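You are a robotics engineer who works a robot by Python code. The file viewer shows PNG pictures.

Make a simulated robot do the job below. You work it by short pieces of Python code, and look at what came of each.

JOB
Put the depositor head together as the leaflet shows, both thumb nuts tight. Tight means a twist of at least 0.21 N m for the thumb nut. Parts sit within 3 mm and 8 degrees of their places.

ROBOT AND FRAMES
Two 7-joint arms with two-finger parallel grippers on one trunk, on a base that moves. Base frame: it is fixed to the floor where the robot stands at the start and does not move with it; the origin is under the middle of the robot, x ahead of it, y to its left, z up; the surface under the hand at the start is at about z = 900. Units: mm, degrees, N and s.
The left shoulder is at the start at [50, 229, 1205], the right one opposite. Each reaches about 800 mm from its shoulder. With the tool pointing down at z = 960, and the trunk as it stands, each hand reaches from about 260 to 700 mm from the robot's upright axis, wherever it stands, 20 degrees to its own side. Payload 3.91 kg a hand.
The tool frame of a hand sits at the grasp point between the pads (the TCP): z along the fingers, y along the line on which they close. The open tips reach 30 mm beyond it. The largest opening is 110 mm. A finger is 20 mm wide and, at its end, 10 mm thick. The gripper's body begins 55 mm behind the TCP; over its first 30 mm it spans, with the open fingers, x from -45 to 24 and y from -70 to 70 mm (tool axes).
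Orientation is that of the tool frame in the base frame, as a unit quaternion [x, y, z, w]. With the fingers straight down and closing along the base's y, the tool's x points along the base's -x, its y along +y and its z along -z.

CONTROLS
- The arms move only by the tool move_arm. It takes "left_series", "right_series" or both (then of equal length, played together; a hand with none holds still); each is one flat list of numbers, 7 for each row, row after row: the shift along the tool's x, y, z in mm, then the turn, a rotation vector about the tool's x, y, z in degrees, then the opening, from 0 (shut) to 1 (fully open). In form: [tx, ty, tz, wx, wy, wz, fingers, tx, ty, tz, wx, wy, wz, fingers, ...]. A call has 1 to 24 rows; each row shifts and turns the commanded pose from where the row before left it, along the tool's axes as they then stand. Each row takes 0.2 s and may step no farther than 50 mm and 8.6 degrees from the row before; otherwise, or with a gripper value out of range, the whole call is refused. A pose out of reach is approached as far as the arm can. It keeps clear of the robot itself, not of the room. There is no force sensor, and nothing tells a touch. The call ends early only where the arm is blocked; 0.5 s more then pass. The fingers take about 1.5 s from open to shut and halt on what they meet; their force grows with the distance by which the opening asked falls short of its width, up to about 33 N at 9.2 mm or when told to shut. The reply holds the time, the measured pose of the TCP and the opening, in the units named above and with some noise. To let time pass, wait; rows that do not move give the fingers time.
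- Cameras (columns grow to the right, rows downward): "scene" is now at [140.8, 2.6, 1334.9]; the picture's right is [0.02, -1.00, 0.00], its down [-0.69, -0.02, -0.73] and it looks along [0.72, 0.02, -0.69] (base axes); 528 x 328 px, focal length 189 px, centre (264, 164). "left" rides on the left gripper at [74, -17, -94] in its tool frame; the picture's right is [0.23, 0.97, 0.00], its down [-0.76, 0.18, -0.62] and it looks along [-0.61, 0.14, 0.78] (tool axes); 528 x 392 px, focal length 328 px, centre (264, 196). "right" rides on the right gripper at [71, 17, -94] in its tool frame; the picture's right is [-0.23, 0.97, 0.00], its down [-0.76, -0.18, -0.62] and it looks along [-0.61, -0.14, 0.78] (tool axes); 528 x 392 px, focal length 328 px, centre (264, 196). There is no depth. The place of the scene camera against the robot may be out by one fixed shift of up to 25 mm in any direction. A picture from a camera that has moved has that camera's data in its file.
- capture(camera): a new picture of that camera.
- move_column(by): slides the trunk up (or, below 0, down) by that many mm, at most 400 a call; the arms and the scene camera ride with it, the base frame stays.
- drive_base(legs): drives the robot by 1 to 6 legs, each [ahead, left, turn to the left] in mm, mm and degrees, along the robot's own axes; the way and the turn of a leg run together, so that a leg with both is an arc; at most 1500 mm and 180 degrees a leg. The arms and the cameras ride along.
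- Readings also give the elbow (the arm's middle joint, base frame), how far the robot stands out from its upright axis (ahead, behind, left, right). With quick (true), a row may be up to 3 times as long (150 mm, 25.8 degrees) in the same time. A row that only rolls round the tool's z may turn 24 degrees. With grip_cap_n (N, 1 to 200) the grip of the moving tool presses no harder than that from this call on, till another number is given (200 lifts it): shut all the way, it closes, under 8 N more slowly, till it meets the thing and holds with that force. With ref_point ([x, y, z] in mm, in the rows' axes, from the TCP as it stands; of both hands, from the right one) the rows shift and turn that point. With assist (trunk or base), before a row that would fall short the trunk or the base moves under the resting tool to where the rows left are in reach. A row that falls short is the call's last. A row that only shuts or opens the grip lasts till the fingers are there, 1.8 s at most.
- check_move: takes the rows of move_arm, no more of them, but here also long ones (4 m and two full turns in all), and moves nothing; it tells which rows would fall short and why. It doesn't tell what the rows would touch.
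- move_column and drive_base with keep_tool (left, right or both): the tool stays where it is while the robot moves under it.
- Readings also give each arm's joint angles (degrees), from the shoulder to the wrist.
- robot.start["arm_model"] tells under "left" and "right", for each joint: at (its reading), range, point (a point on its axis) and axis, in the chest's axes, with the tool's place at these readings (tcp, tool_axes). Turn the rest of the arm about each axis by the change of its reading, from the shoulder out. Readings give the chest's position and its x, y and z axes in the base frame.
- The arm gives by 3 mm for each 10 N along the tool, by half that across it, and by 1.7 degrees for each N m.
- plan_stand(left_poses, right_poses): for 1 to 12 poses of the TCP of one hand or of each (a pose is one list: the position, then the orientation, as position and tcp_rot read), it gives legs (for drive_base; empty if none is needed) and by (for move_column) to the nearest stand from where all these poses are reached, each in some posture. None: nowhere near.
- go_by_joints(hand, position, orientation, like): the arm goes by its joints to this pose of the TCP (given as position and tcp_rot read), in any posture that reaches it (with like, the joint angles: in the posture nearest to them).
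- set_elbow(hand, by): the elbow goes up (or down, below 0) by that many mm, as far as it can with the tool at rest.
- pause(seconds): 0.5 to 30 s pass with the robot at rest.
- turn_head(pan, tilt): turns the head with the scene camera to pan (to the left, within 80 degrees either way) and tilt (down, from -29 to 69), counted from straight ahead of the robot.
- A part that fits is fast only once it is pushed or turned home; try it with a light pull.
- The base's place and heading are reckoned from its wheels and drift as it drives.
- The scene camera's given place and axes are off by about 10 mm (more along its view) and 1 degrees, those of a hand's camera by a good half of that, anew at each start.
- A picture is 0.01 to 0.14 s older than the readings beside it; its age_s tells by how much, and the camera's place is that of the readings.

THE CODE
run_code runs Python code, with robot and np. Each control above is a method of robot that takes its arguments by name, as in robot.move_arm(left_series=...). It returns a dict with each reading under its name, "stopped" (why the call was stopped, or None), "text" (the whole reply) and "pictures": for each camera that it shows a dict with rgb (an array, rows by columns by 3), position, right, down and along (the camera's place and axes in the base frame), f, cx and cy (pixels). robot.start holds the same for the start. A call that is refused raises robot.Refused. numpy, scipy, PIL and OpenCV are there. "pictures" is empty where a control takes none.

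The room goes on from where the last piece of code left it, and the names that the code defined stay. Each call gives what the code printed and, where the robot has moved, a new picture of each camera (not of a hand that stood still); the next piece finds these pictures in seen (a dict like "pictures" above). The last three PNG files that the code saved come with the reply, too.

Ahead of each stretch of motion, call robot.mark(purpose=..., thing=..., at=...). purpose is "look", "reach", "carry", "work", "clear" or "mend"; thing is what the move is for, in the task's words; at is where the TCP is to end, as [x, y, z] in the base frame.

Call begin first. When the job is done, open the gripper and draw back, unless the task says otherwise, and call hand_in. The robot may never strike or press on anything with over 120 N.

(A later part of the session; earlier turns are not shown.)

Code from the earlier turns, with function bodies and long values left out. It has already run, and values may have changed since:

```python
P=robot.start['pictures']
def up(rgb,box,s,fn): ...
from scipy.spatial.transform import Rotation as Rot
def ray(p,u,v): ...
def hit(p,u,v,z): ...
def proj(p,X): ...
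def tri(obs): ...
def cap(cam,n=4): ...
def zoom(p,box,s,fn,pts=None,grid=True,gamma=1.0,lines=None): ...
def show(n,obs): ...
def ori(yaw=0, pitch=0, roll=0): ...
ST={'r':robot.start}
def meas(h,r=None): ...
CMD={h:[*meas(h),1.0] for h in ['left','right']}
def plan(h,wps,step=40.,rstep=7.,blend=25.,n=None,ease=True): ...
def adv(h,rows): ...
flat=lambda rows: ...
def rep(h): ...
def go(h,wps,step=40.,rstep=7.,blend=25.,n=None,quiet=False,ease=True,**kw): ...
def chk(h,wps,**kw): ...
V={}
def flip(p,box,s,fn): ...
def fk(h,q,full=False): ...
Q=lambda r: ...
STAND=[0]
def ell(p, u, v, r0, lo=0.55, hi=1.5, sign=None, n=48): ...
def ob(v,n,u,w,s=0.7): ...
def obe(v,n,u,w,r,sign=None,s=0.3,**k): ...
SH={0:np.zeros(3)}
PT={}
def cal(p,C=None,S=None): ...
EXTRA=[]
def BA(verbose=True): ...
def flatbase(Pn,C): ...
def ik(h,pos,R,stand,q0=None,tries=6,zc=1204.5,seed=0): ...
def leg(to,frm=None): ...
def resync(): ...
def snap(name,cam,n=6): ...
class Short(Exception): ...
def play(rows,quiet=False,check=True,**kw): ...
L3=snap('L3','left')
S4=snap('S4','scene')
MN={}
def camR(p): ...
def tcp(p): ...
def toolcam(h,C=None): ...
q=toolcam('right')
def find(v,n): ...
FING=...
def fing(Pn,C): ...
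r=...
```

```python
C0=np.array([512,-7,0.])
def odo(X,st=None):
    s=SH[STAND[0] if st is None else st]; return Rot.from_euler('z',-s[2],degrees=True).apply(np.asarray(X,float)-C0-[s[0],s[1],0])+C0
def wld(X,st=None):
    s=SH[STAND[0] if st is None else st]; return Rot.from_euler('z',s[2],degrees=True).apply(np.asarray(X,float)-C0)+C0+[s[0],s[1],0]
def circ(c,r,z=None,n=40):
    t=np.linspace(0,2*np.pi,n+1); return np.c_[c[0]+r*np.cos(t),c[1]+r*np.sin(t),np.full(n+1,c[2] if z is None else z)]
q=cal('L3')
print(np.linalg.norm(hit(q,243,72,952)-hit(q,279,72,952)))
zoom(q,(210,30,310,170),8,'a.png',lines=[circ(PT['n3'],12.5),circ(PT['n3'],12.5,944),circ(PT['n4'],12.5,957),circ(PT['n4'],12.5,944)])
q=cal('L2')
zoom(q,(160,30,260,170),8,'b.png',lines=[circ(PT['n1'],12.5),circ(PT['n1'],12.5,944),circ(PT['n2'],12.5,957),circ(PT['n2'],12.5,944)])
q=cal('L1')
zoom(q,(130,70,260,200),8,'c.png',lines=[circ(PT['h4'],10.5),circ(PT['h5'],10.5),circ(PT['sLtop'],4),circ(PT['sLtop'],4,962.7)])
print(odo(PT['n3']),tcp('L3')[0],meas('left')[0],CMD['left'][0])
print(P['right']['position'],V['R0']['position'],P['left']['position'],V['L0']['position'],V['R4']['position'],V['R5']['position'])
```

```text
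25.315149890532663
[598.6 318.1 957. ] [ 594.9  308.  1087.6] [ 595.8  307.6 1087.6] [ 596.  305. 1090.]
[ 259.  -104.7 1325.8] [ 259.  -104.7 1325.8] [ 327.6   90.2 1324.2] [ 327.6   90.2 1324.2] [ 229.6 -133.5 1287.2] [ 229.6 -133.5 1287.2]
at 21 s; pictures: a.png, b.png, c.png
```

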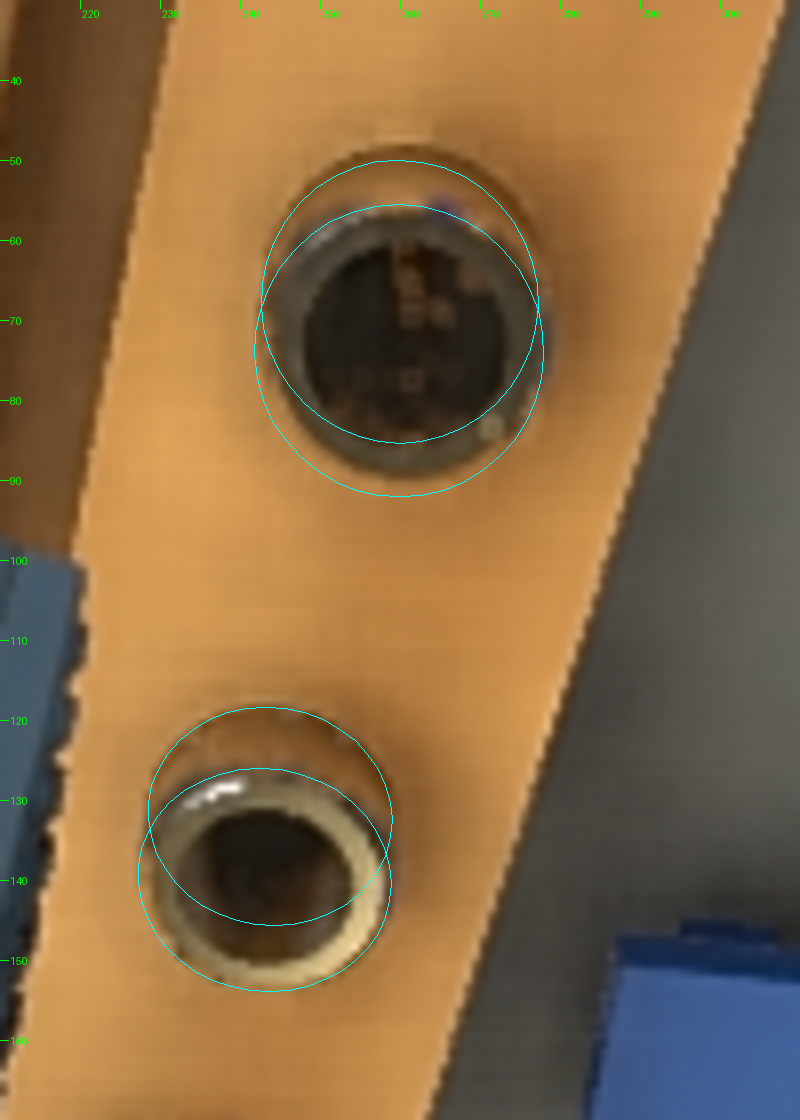

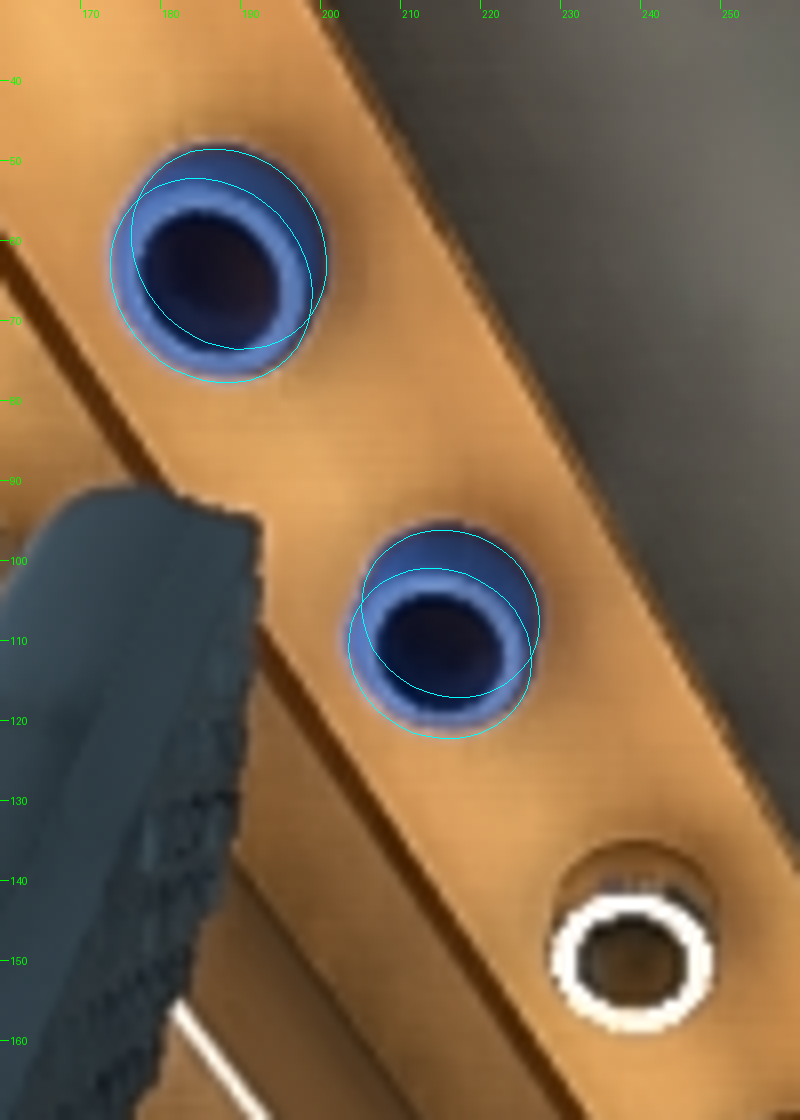

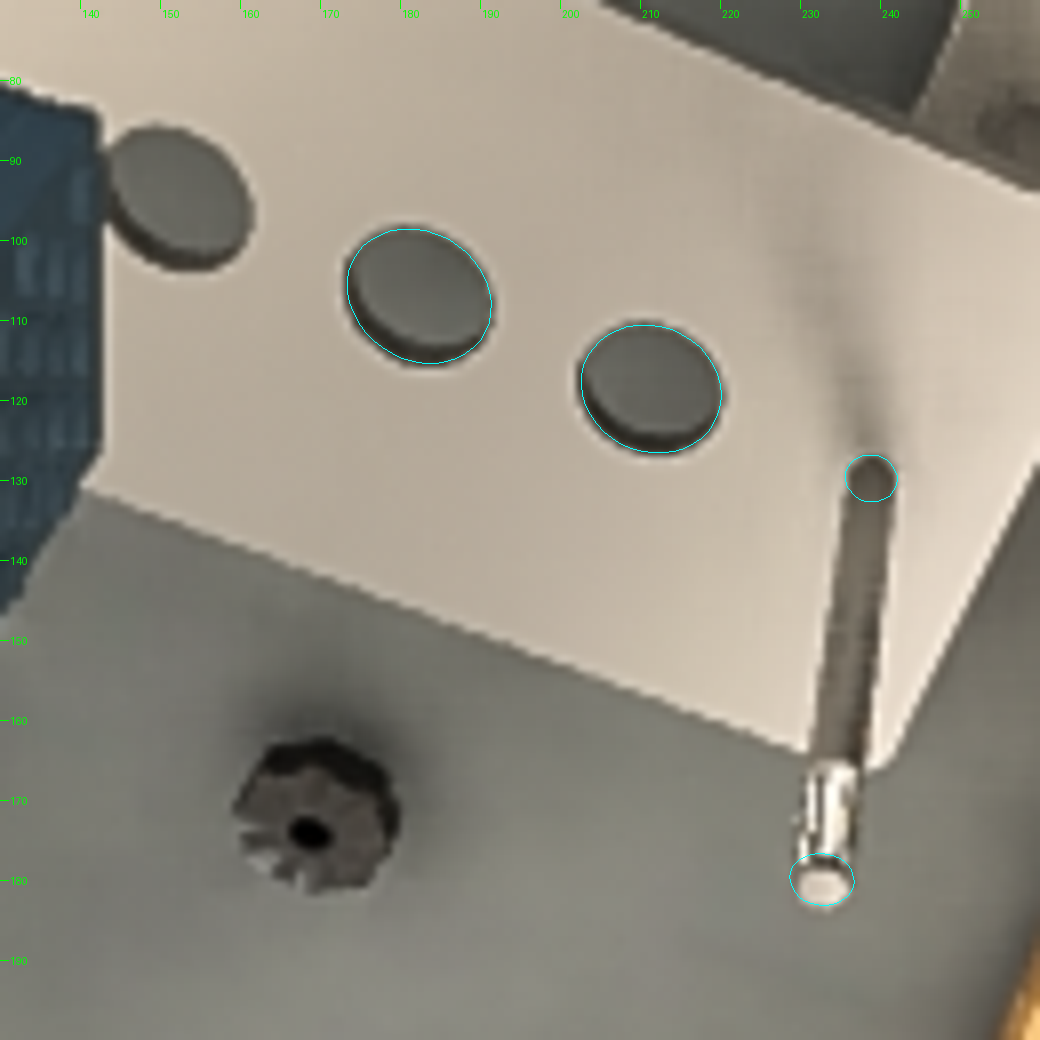

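```python
ob('L3','n3',260.8,73.3,0.4); ob('L3','n4',243.6,140.4,0.4); ob('L2','n4',259.6,183.1,0.4)
BA(False)
p,R=tcp('L3'); T=lambda X:wld(p+R.apply(X))
def boxl(lo,hi):
    L=[]
    for a in range(3):
        b,c=[i for i in range(3) if i!=a]
        for vb in (lo[b],hi[b]):
            for vc in (lo[c],hi[c]):
                s=np.zeros((2,3)); s[:,b]=vb; s[:,c]=vc; s[:,a]=(lo[a],hi[a]); L.append(s)
    return L
zoom(cal('S4'),(135,0,245,130),9,'a.png',gamma=0.6,pts=[T([74,-17,-94]),T([84,-17,-84]),T([0,0,0])],lines=[T(l) for l in boxl([-45,-70,-85],[24,70,-55])])
def here(h,name='tmp'):
    # take the hand's true place from its camera's place
    p=snap(name,h,2); CMD[h][:2]=tcp(p); return p
here('left')
g=odo(PT['n3']); print(g)
g[2]=976
robot.mark(purpose="reach", thing="steel nozzle", at=g.tolist())
go('left',[([g[0],g[1],1020],ori(84.5)),(g,ori(84.5))],step=30)
L4=snap('L4','left'); print(tcp(L4)[0]-g)
zoom(cal('L4'),(150,40,400,260),5,'b.png',lines=[circ(PT['n3'],9),circ(PT['n4'],9)])
```

```text
left [-3.63  8.24  1.92 -0.69  0.28 -0.03] +- [0.32 0.41 0.6  0.11 0.09 0.08]
right [ -0.17  -3.1  -13.37   0.02   0.84   0.3 ] +- [0.35 0.46 0.63 0.12 0.08 0.07]
scene [-1.62  0.89  9.86  0.02 -0.39  0.75] +- [1.64 5.34 4.63 0.15 0.14 0.09]
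shift [-13.59   4.28  -4.66] +- [1.19 1.3  6.98]
stand 1 [-1.29  1.29  0.42] +- [0.38 0.35 0.06]
rms 0.3162365641794241 bad: []
[598.4 316.9 957.6]
left at [597.3 316.  977.6] err [-1.1 -0.9  1.6] rot err [ 0.2 -0.1 -0.1] gap 46.4 J [117.8, 105.5, -119.2, 115.8, -97.7, 91.1, -47.8] elb [380.5, 522.7, 1165.2] t 22.7
[-0.2 -1.   1.5]
at 23 s; pictures: scene, left, a.png, b.png
```

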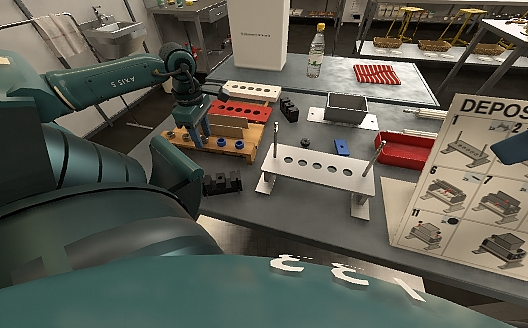

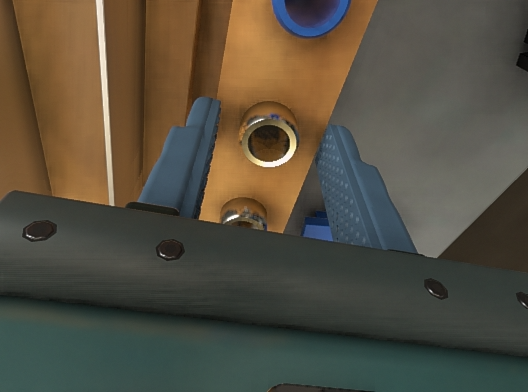

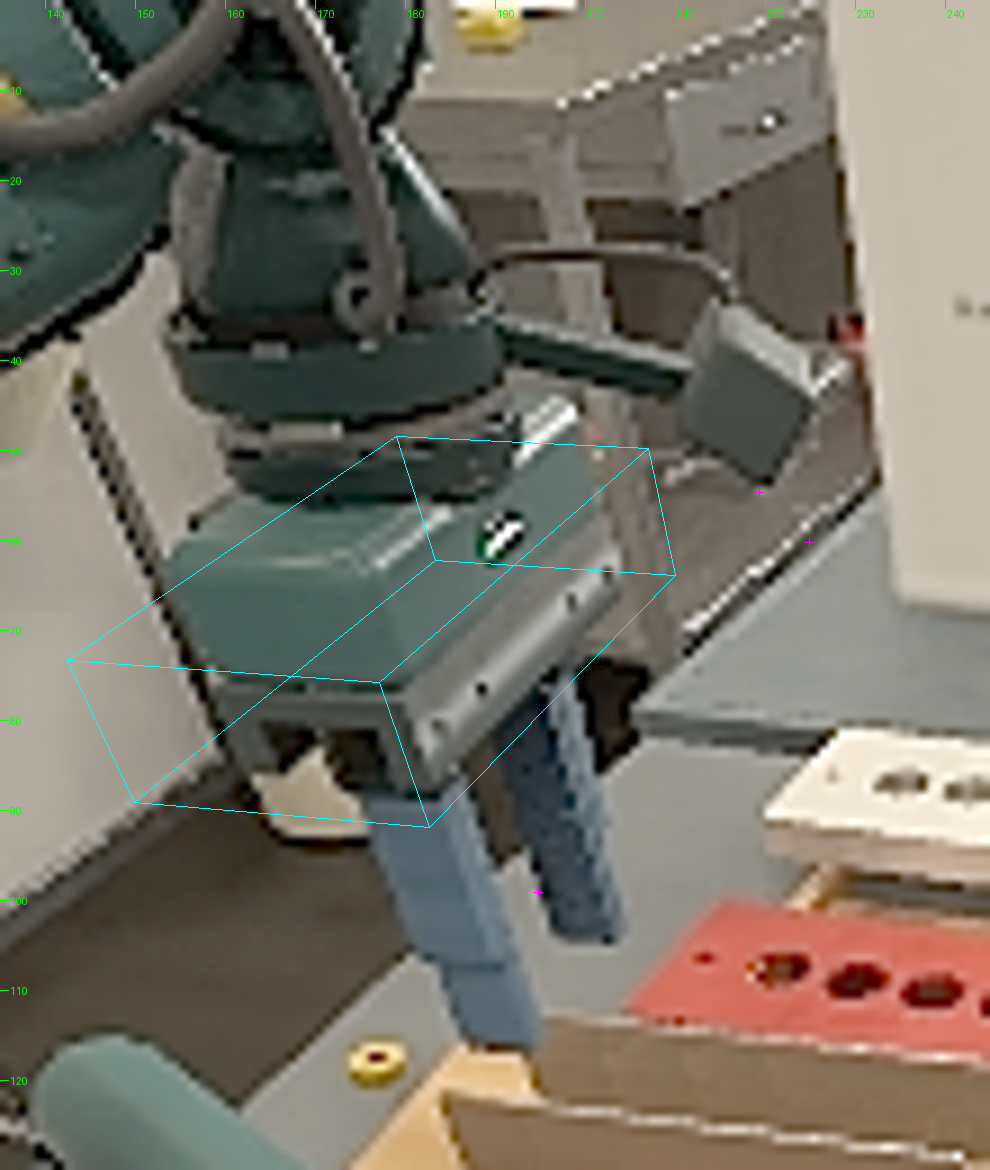

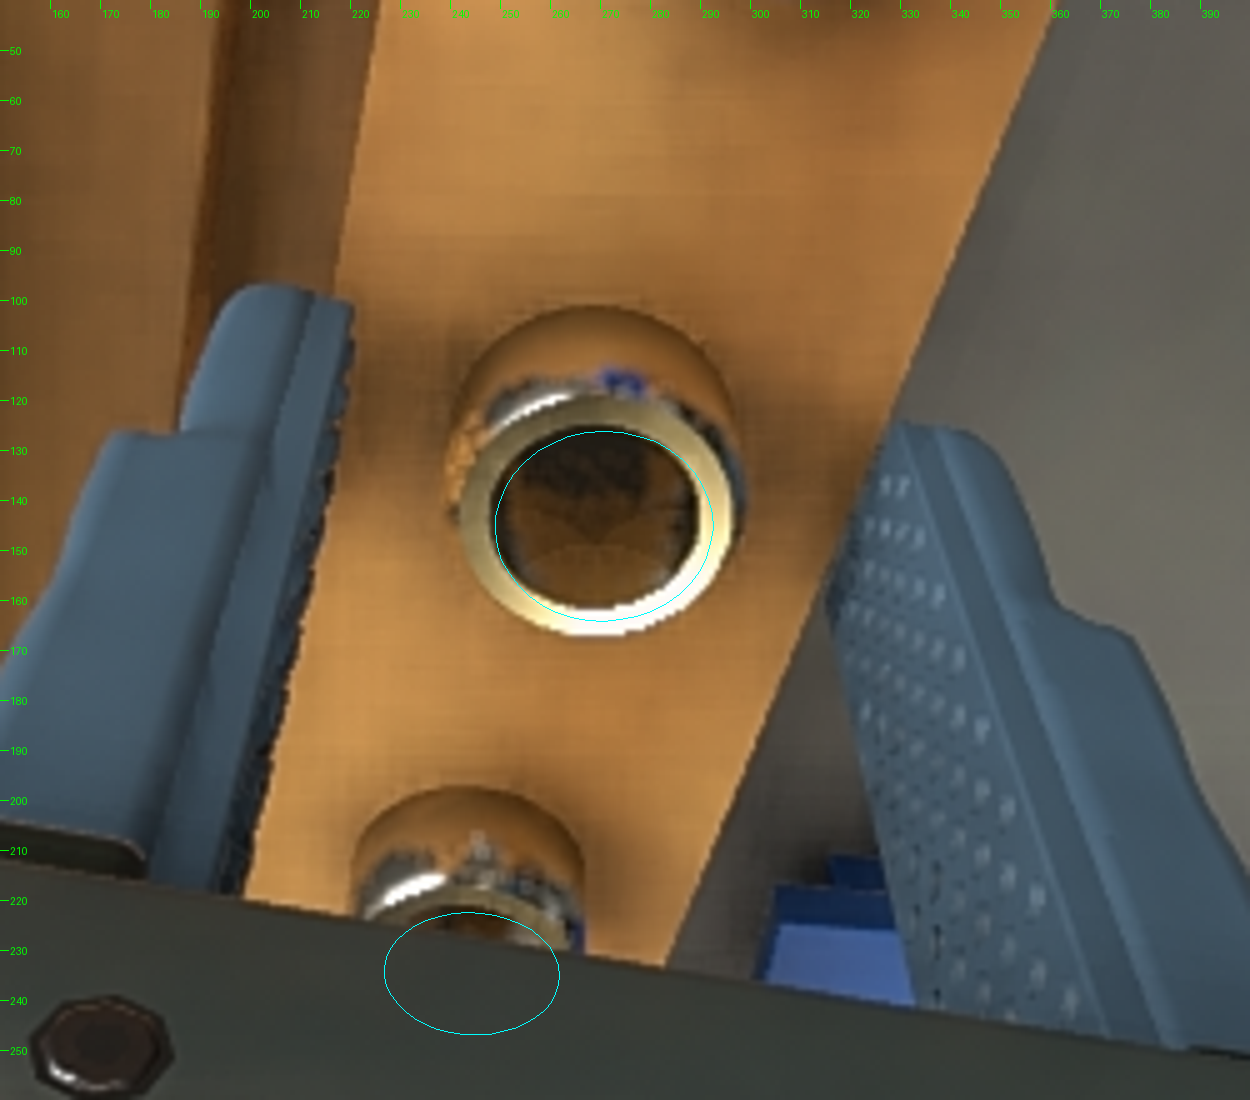

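```python
obe('L4','n3',268.8,143.6,19.5,sign=1,lo=0.8,hi=1.15)
def grip(h,g,**kw):
    r=play({h:[[0,0,0,0,0,0,g]]},quiet=True,check=False,**kw); print('gap',r[h+'_finger_gap'],'t',r['time']); return r
go('left',[(CMD['left'][0]+[0,0.5,-1.5],None,0.40)],quiet=True)
grip('left',0.0)
L5=snap('L5','left')
h=odo(PT['h1']); print(h)
robot.mark(purpose="carry", thing="steel nozzle", at=[h[0],h[1],996])
p=CMD['left'][0]
go('left',[(p+[0,0,80],None),([590,110,1065],ori(81)),([535,-45,1065],ori(78.5)),([h[0],h[1],1055],ori(78.5))],blend=30)
L6=snap('L6','left');R6=snap('R6','right')
zoom(cal('L6'),(100,0,450,260),4,'a.png',lines=[circ(PT['h%d'%k],10.8) for k in range(1,6)]+[circ(PT['sLtop'],4)])
zoom(cal('R6'),(190,60,400,260),6,'b.png',lines=[circ(PT['h%d'%k],10.8) for k in range(1,6)])
zoom(cal('L5'),(150,40,400,260),4,'c.png')
```

```text
L4 n3 [268.94, 143.45] [21.1, 18.47] 0.09
gap 24.6 t 24.3
[499.4 -72.2 962.7]
left at [ 499.2  -73.7 1056.8] err [-0.2 -1.5  1.8] rot err [ 0.2 -0.  -0.1] gap 24.6 J [111.9, 32.1, -109.7, 103.3, -73.5, 78.8, 0.6] elb [540.4, 219.5, 1299.8] t 27.5
at 27 s; pictures: scene, left, a.png, b.png, c.png
```

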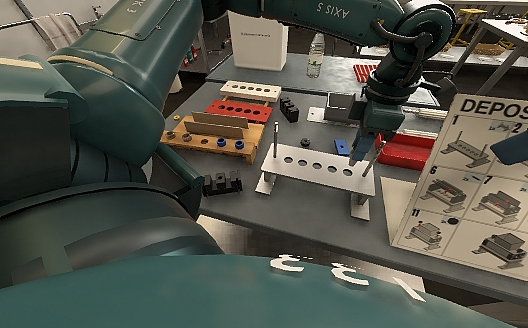

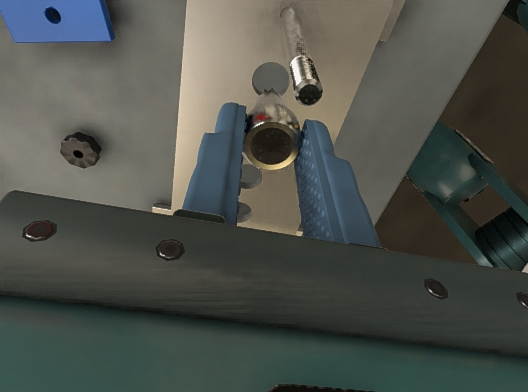

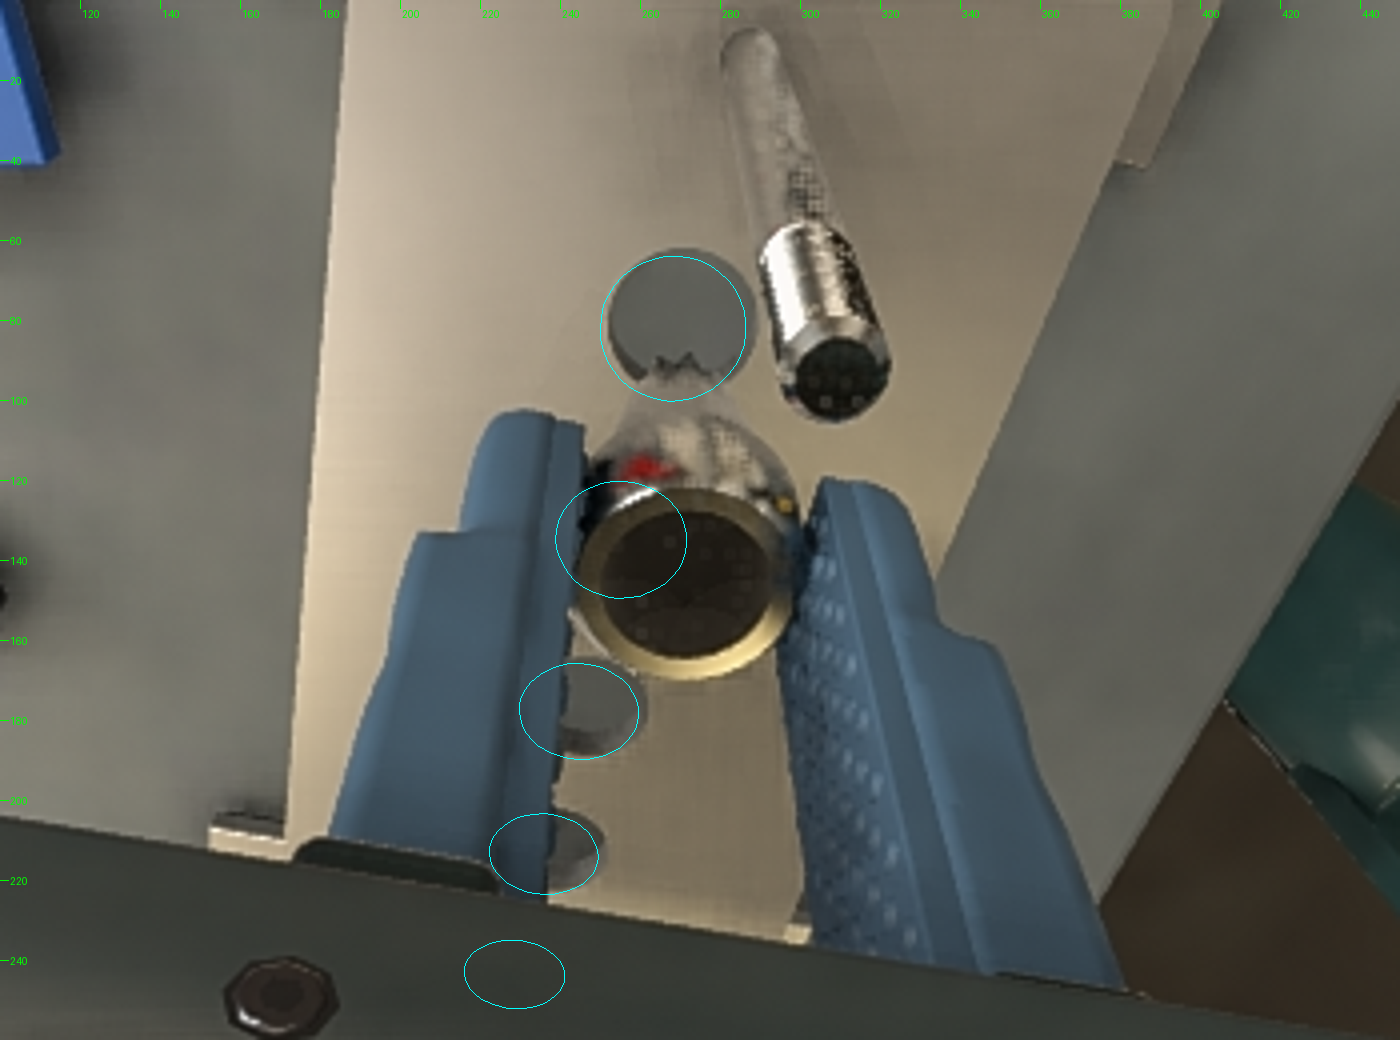

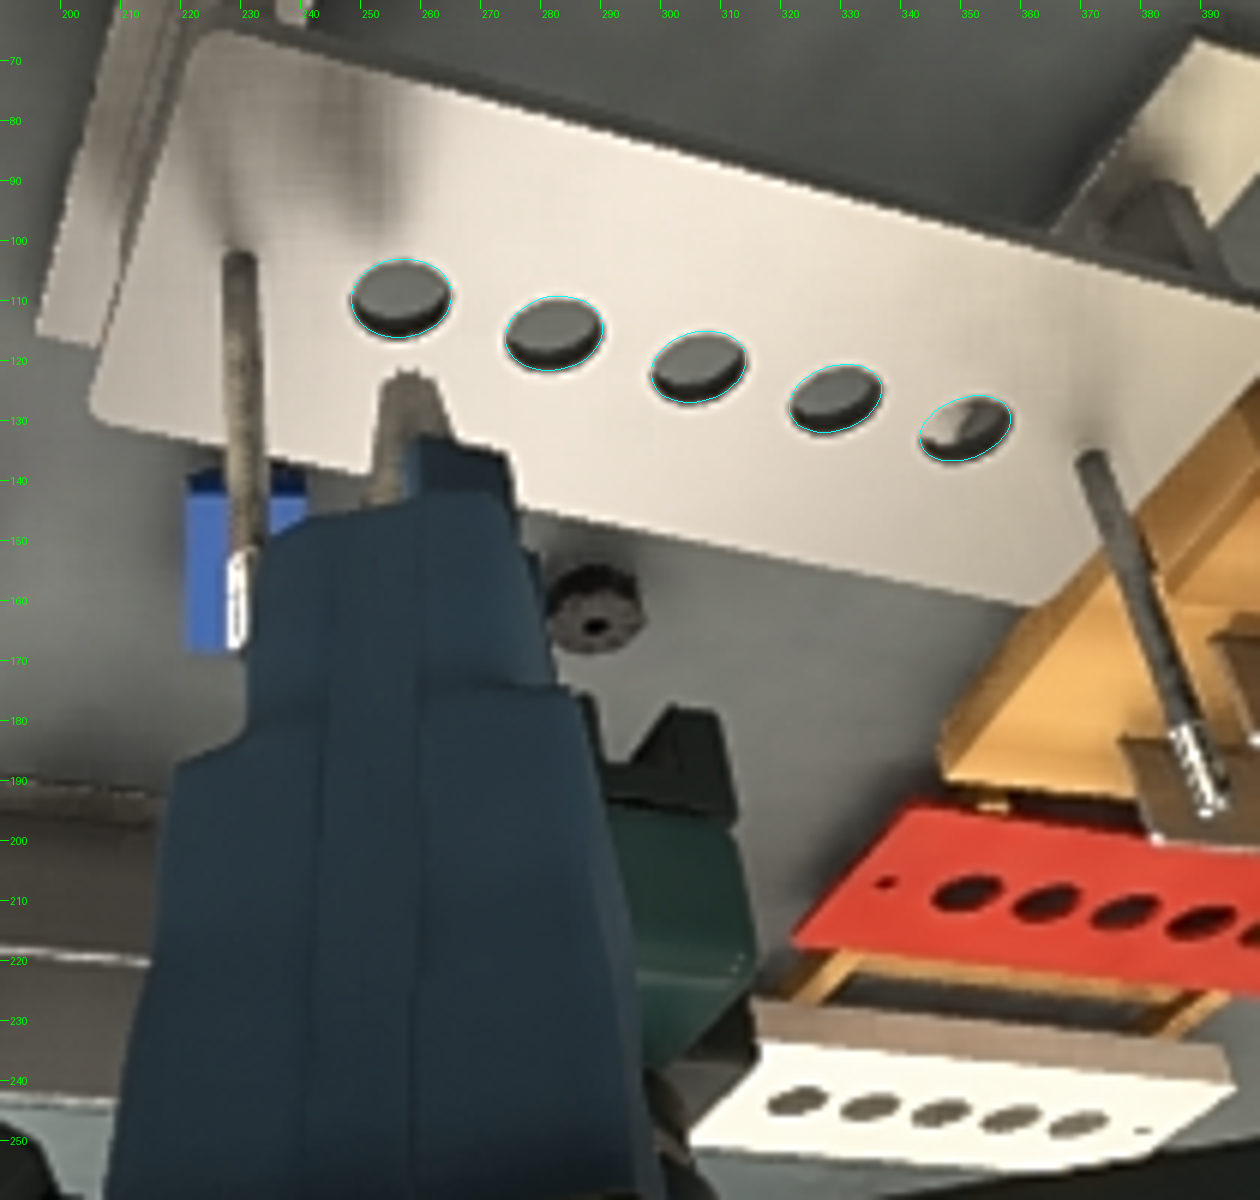

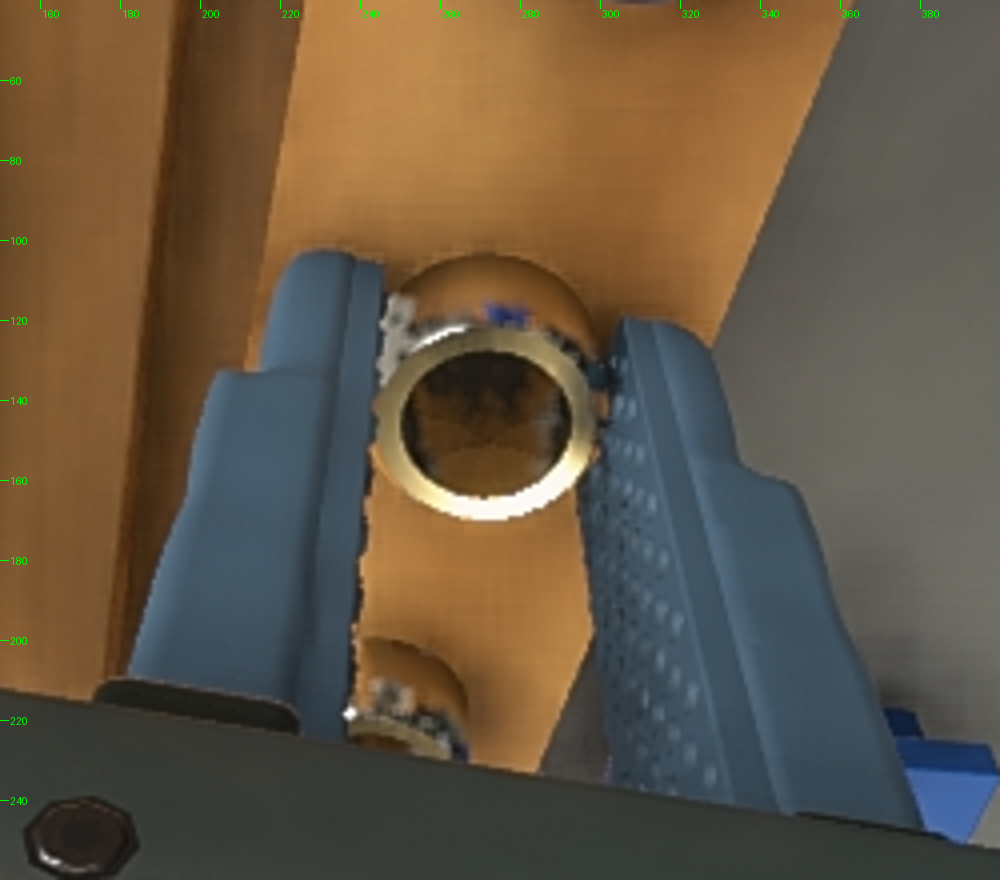

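```python
obe('L6','h1',270.8,80.3,18.3,sign=1,lo=0.85,hi=1.15)
obe('L6','nut1',78.3,154.5,4.5,sign=1,lo=0.6,hi=1.4)
obe('L6','cap2',53,14,7.5,sign=1,lo=0.7,hi=1.3)
ob('L6','sRtop',309.3,94.7,0.4)
obe('R0','nut1',381.3,212.8,2.2,sign=1); obe('L0','nut1',169.3,176,2.3,sign=1); obe('L1','nut1',168.9,174,2.3,sign=1); obe('R0','cap2',317.3,217.1,2.4,sign=1)
BA(False)
for n in ['h1','h5','sRtop','sLtop','n3','nut1','cap2']: print(n,PT[n])
c,ax,e=ell(V['L6'],271,146,19.5,0.8,1.15,1); c5,_,_=ell(V['L5'],271.5,146,19.5,0.8,1.15,1); print(c,c5,ax)
p5,R5_=tcp('L5'); zt=R5_.inv().apply(odo(PT['n3'])-p5); print('nozzle top in tool',zt,hit(toolcam('left'),*c,zt[2]))
zoom(cal('L6'),(0,0,350,200),4,'a.png',lines=[circ(PT['h%d'%k],10.8) for k in range(1,6)]+[circ(PT['sRtop'],3),circ(PT['sRtop'],4,962.7)],pts=[PT['nut1'],PT['cap2']])
```

```text
L6 h1 [270.8, 80.61] [18.89, 18.5] 0.1
L6 nut1 [78.19, 154.22] [5.38, 3.5] 0.09
L6 cap2 [52.95, 15.62] [9.49, 6.44] 0.08
R0 nut1 [381.24, 213.19] [2.22, 1.46] 0.07
L0 nut1 [169.33, 176.06] [2.61, 1.9] 0.05
L1 nut1 [168.76, 174.27] [2.66, 1.89] 0.07
R0 cap2 [317.49, 217.28] [2.43, 1.81] 0.09
left [-3.55  8.47  1.54 -0.58  0.18  0.07] +- [0.28 0.31 0.51 0.07 0.07 0.06]
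right [  0.23  -2.75 -14.17   0.16   0.68   0.36] +- [0.33 0.43 0.59 0.1  0.07 0.07]
scene [-1.58  0.31 10.14 -0.06 -0.34  0.78] +- [1.61 5.33 4.63 0.15 0.14 0.09]
shift [-14.62   4.17  -4.45] +- [1.11 1.28 6.98]
stand 1 [-0.88  1.5   0.46] +- [0.33 0.33 0.06]
rms 0.32736976946016977 bad: []
h1 [497.9 -71.8 962.4]
h5 [525.8  69.4 962.4]
sRtop [ 491.  -106.2 1066.9]
sLtop [ 532.7  103.9 1066.9]
n3 [595.6 319.1 955.8]
nut1 [658.4  14.5 914.5]
cap2 [637.9 -93.4 919.4]
[271.5 146.2] [271.6 146.1] [21.3 18.5]
nozzle top in tool [-0.9 -1.6 20.3] [-1.1  0.2 20.3]
at 27 s; pictures: a.png
```

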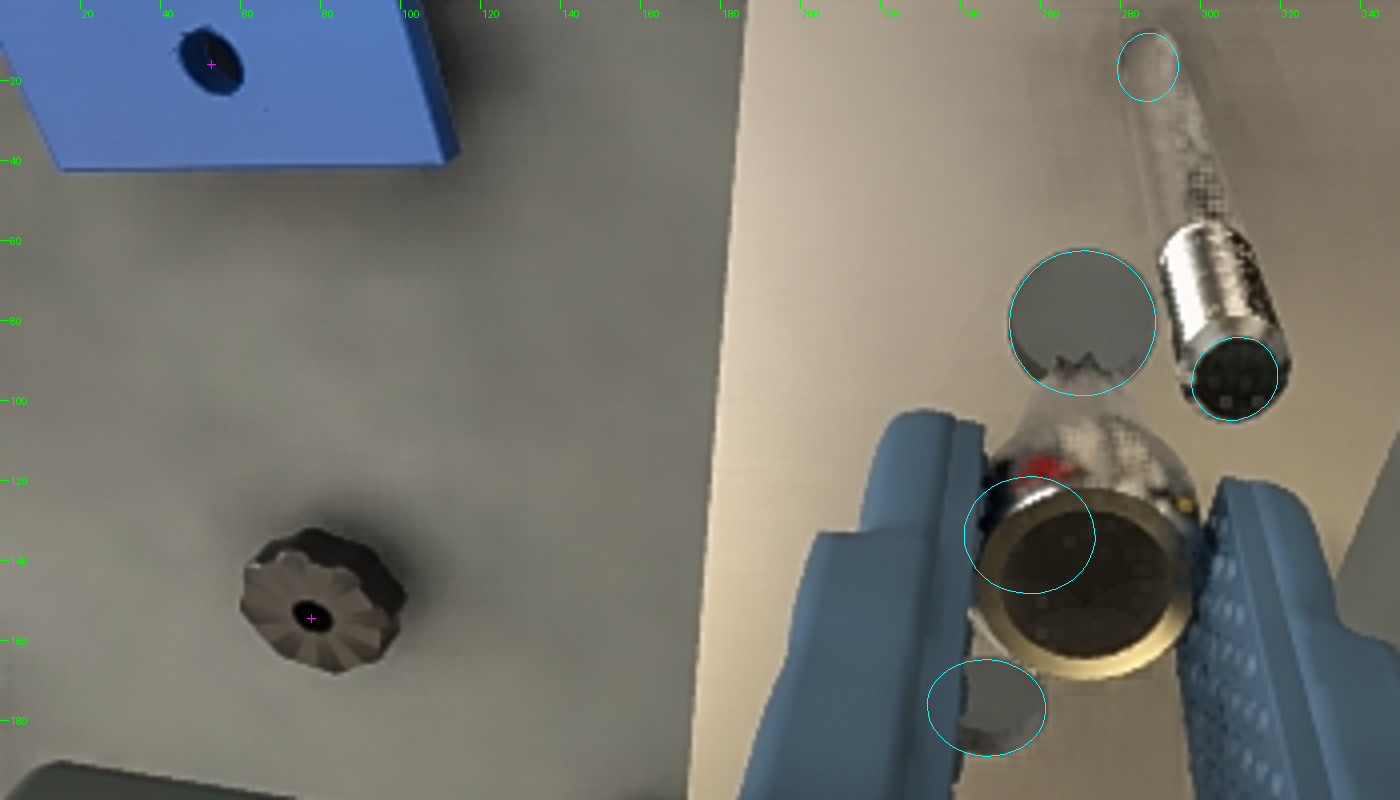

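```python
def place_tcp(X,R,inhand): return odo(X)-R.apply(inhand)
R=ori(78.5); g=place_tcp(PT['h1'],R,[-1.1,0.2,32.5]); print(g)
here('left')
go('left',[(g+[0,0,30],R),(g+[0,0,10],R)],step=25,quiet=True)
p=here('left'); print(CMD['left'][0]-g,(CMD['left'][1]*R.inv()).as_rotvec(degrees=True))
go('left',[(g+[0,0,0.3],R)],n=2,quiet=True)
L7=here('left','L7'); print(CMD['left'][0]-g,(CMD['left'][1]*R.inv()).as_rotvec(degrees=True))
R7=snap('R7','right')
zoom(cal('L7'),(150,0,400,260),4,'a.png',lines=[circ(PT['h%d'%k],10.8) for k in range(1,6)]+[circ(PT['h1'],13)])
zoom(cal('R7'),(210,80,330,160),8,'b.png',lines=[circ(PT['h1'],13)])
```

```text
[498.2 -74.3 994.9]
[-2.   0.7  9.9] [ 0.2 -0.  -0.2]
[-1.2 -1.   1.8] [-0.4  0.1  0.3]
at 29 s; pictures: scene, left, a.png, b.png
```

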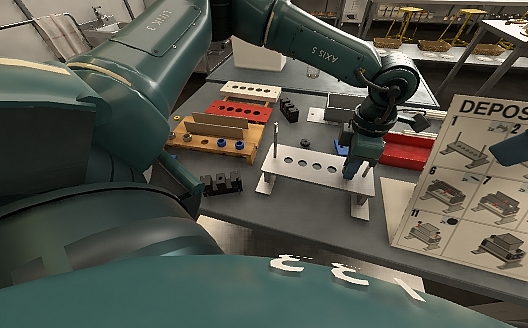

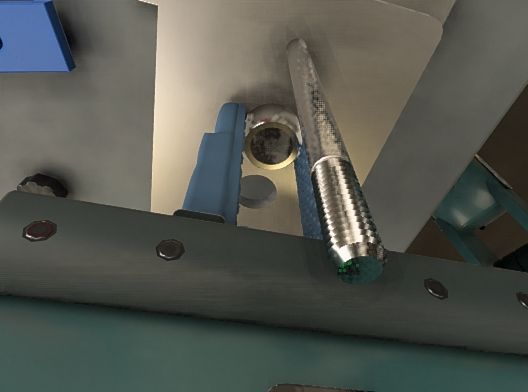

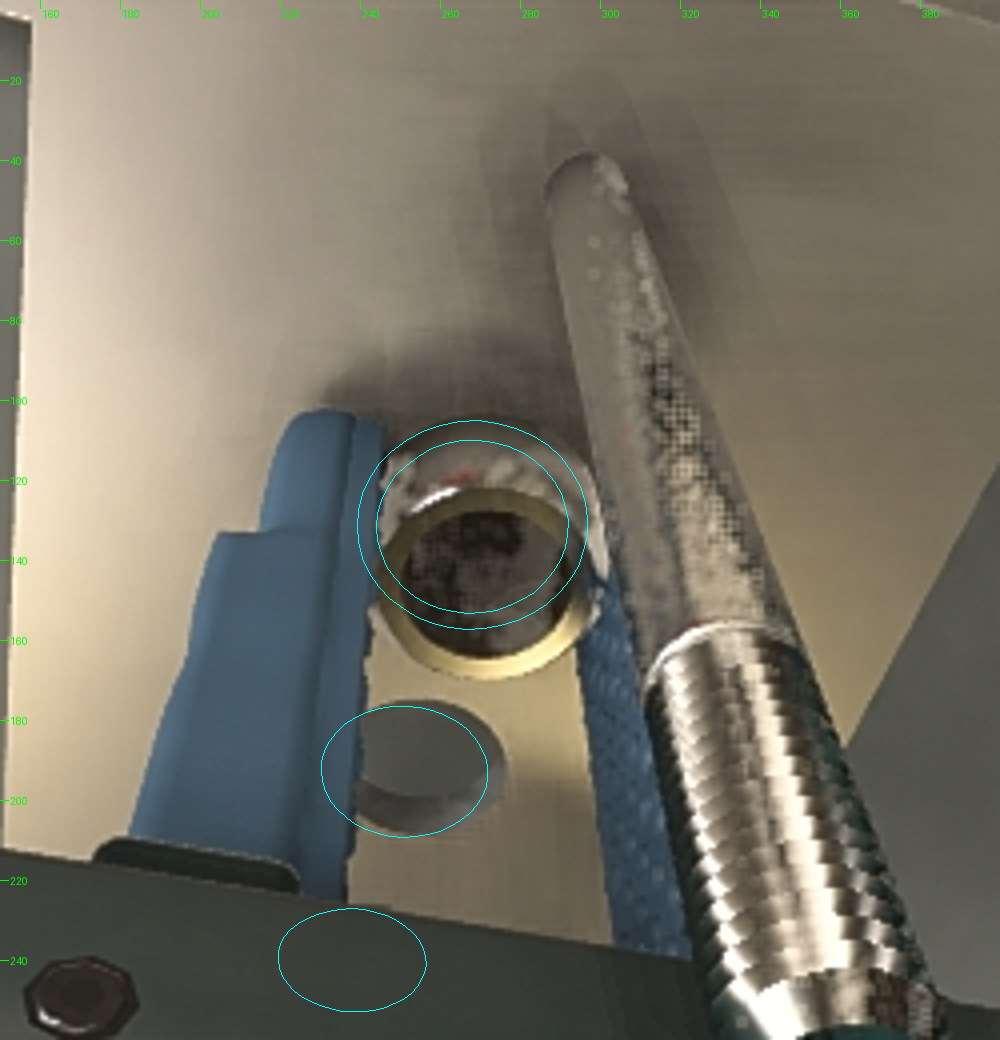

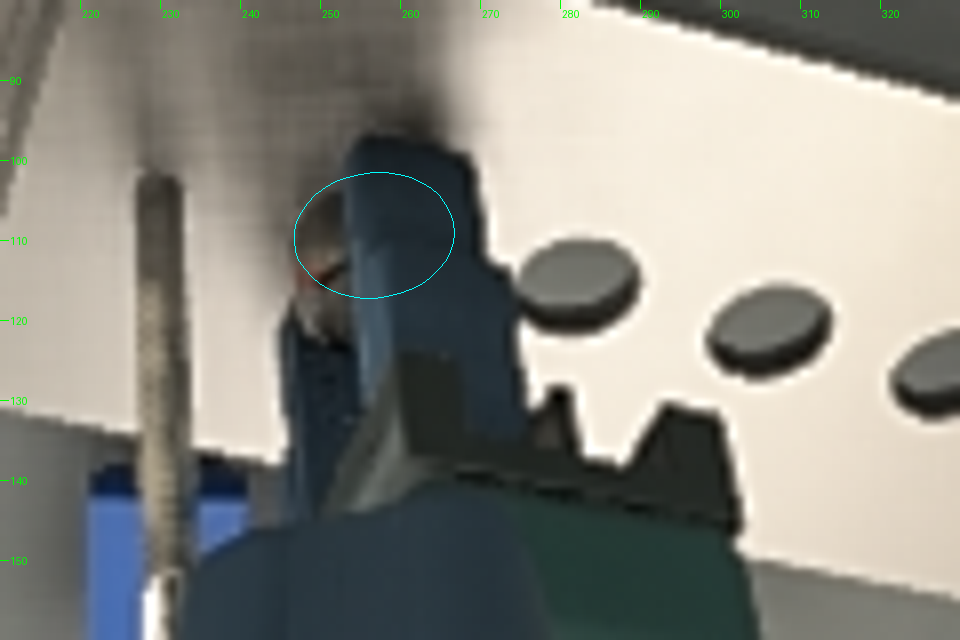

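```python
print(ST['r']['text'])
print(tcp('L7')[0],(tcp('L7')[1]*meas('left')[1].inv()).as_rotvec(degrees=True),V['L7']['age_s'])
L7b=snap('L7b','left',2); print(tcp('L7b')[0],L7b['age_s'],np.abs(L7b['rgb'].astype(int)-L7['rgb']).mean())
zoom(cal('L7'),(0,0,528,300),3,'a.png',lines=[circ(PT['h%d'%k],10.8) for k in range(1,3)]+[circ(PT['sRtop'],3),circ(PT['sRtop'],4,962.4)],pts=[PT['nut1'],PT['cap2'],hit(cal('L6'),15.3,42.3,919.4),hit(cal('L6'),111,40.8,919.4)])
```

```text
time: 29.5
left_position: [498.6, -73.5, 995.9]
left_tcp_rot: [-0.635, 0.773, -0.002, -0.002]
left_finger_gap: 24.6
left_joint angles: [106.0, 31.5, -113.8, 104.0, -80.0, 71.8, 2.7]
left_elbow: [549.6, 210.5, 1271.7]
right_position: [325.2, -115.0, 1220.3]
right_tcp_rot: [-0.179, 0.972, 0.03, 0.153]
right_finger_gap: 0.0
right_joint angles: [122.1, 29.6, -83.0, 117.4, -64.6, 81.5, -144.9]
right_elbow: [91.8, -372.5, 1357.8]
left joints allow a turn about the tool's z of: [170.0, -180.0]
trunk travel left (down, up): [-426.0, 77.0]
robot x, y, heading: [72.2, 90.5, -35.9]
stands out: [511.0, 295.0, 443.0, 424.0]
chest position: [72.2, 91.3, 1206.8]
chest axes: [[0.811, -0.585, 0.0004], [0.585, 0.811, 0.0001], [-0.0004, 0.0001, 1.0]]
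head pan, tilt: [42.0, 47.9]
[497.  -75.2 996.7] [-0.1  0.  -0. ] 0.049
[497.  -75.2 996.7] 0.049 3.3375463821892395
at 29 s; pictures: a.png
```

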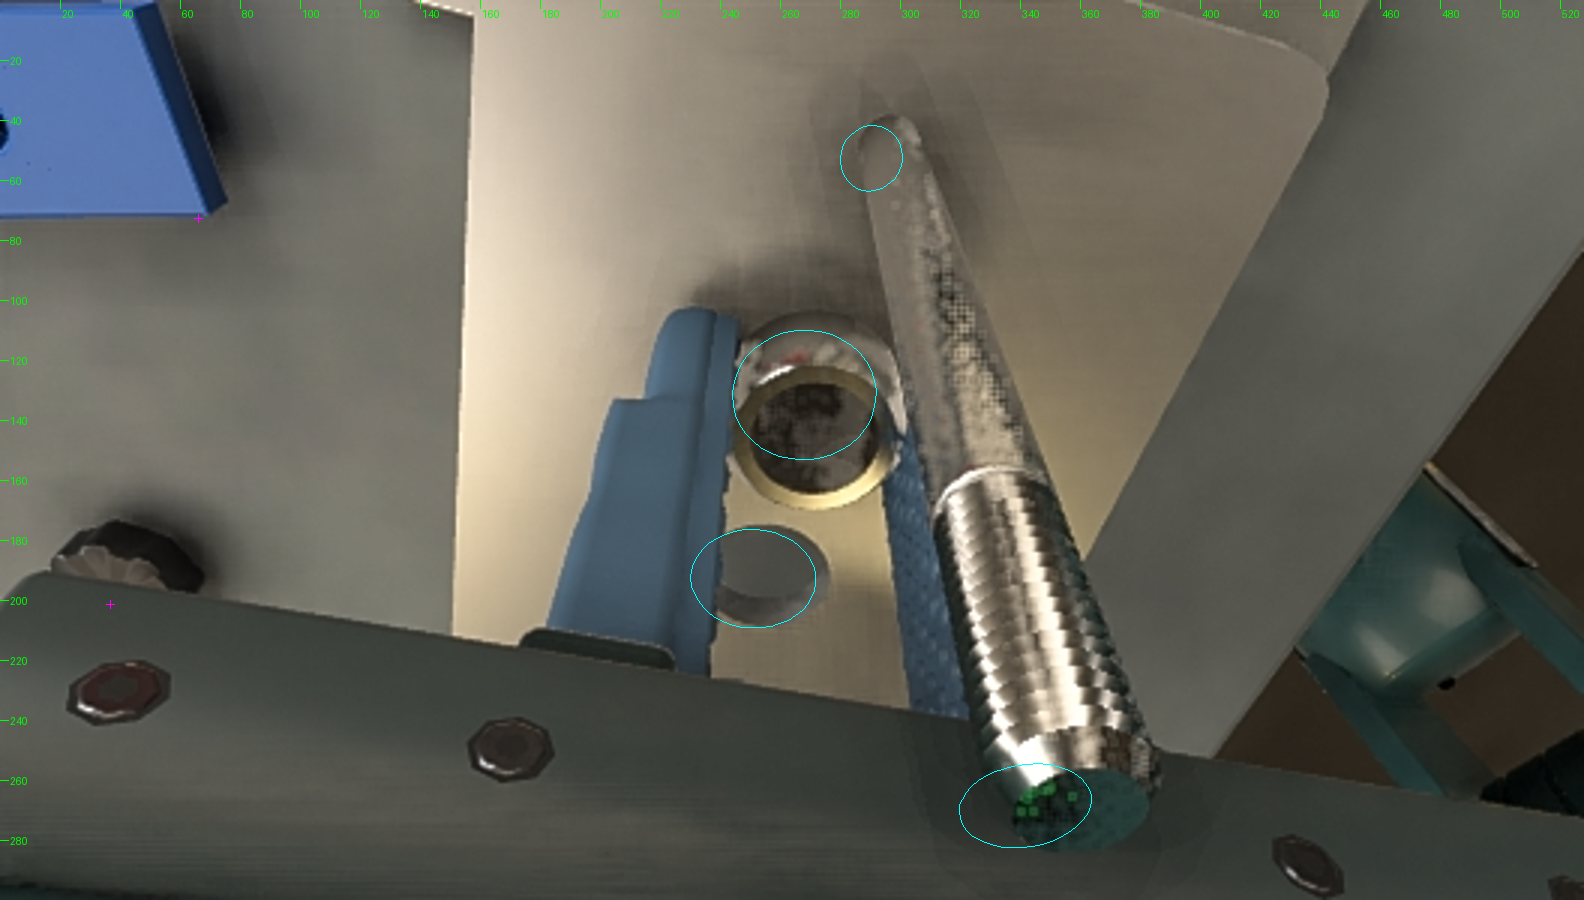

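```python
with np.printoptions(precision=4):
    for v in ['R4','R5','R6','R7']: print(v,V[v]['position'],V[v]['along'],V[v]['meas'][0])
    for v in ['L1','L2','L3','L4','L5','L6','L7']:
        p=V[v]; print(v,(p['meas'][1].inv().apply(p['position']-p['meas'][0])).round(1),((p['meas'][1].inv()*camR(p))*MN['left'][1].inv()).as_rotvec(degrees=True).round(2))
RAW={h:[c[0].copy(),c[1]] for h,c in CMD.items()}
_adv=adv
def adv(h,rows):
    _adv(h,rows); p,r=RAW[h]
    for w in rows: p=p+r.apply(w[:3]); r=r*Rot.from_rotvec(w[3:6],degrees=True)
    RAW[h]=[p,r]
_snap2=snap
def snap(name,cam,n=4):
    p=_snap2(name,cam,n)
    if cam!='scene': p['raw']=list(RAW[cam]); p['J']=ST['r'][cam+'_joint angles']; p['gap']=ST['r'][cam+'_finger_gap']
    return p
def fused(p):
    if isinstance(p,str): p=V[p]
    a,b=tcp(p),p['meas']; return (a[0]+b[0])/2,Rot.concatenate([a[1],b[1]]).mean()
CMD['left'][:2]=fused('L7'); RAW['left']=list(CMD['left'][:2])
robot.mark(purpose="clear", thing="steel nozzle", at=(CMD['left'][0]+[0,0,60]).tolist())
grip('left',0.38)
L8=snap('L8','left')
g=odo(PT['n1']); g[2]=976
robot.mark(purpose="reach", thing="blue nozzle", at=g.tolist())
p=CMD['left'][0]
go('left',[(p+[0,0,55],None,0.4),([560,-30,1060],ori(80)),([590,110,1050],ori(83)),([g[0],g[1],1025],ori(84.5))],blend=30)
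L9=snap('L9','left');R8=snap('R8','right')
zoom(cal('L8'),(150,0,400,260),4,'a.png')
zoom(cal('L9'),(150,0,400,260),4,'b.png',lines=[circ(PT['n%d'%k],9) for k in (1,2,4)])
zoom(cal('R8'),(210,80,370,160),7,'c.png',lines=[circ(PT['h1'],13),circ(PT['h1'],9,975),circ(PT['h3'],10.8)])
```

```text
R4 [ 229.6 -133.5 1287.2] [ 0.8134  0.1612 -0.5589] [ 326.1 -115.3 1220.2]
R5 [ 229.6 -133.5 1287.2] [ 0.8134  0.1612 -0.5589] [ 326.1 -115.3 1220.2]
R6 [ 229.7 -133.4 1287.2] [ 0.8132  0.1611 -0.5592] [ 326.2 -115.2 1220.1]
R7 [ 229.2 -133.4 1287.3] [ 0.8136  0.1611 -0.5585] [ 325.2 -115.  1220.3]
L1 [ 74.7 -17.8 -94.4] [ 0.06  0.04 -0.  ]
L2 [ 74.4 -18.2 -94.4] [-0.04  0.05  0.02]
L3 [ 74.2 -16.8 -94.4] [-0.05 -0.1  -0.12]
L4 [ 74.4 -18.1 -94.6] [0.13 0.01 0.05]
L5 [ 75.1 -16.6 -95.4] [0.16 0.02 0.01]
L6 [ 75.  -17.9 -95.2] [-0.09  0.03 -0.01]
L7 [ 76.3 -16.3 -95.5] [-0.02  0.06  0.02]
gap 41.4 t 30.0
left at [ 589.7  206.7 1024.2] err [ 2.7 -0.9 -0.8] rot err [-0.2 -0.2 -0.4] gap 44.8 J [117.2, 87.1, -116.9, 119.2, -88.8, 89.5, -28.2] elb [456.2, 476.7, 1216.9] t 32.7
at 33 s; pictures: scene, left, a.png, b.png, c.png
```

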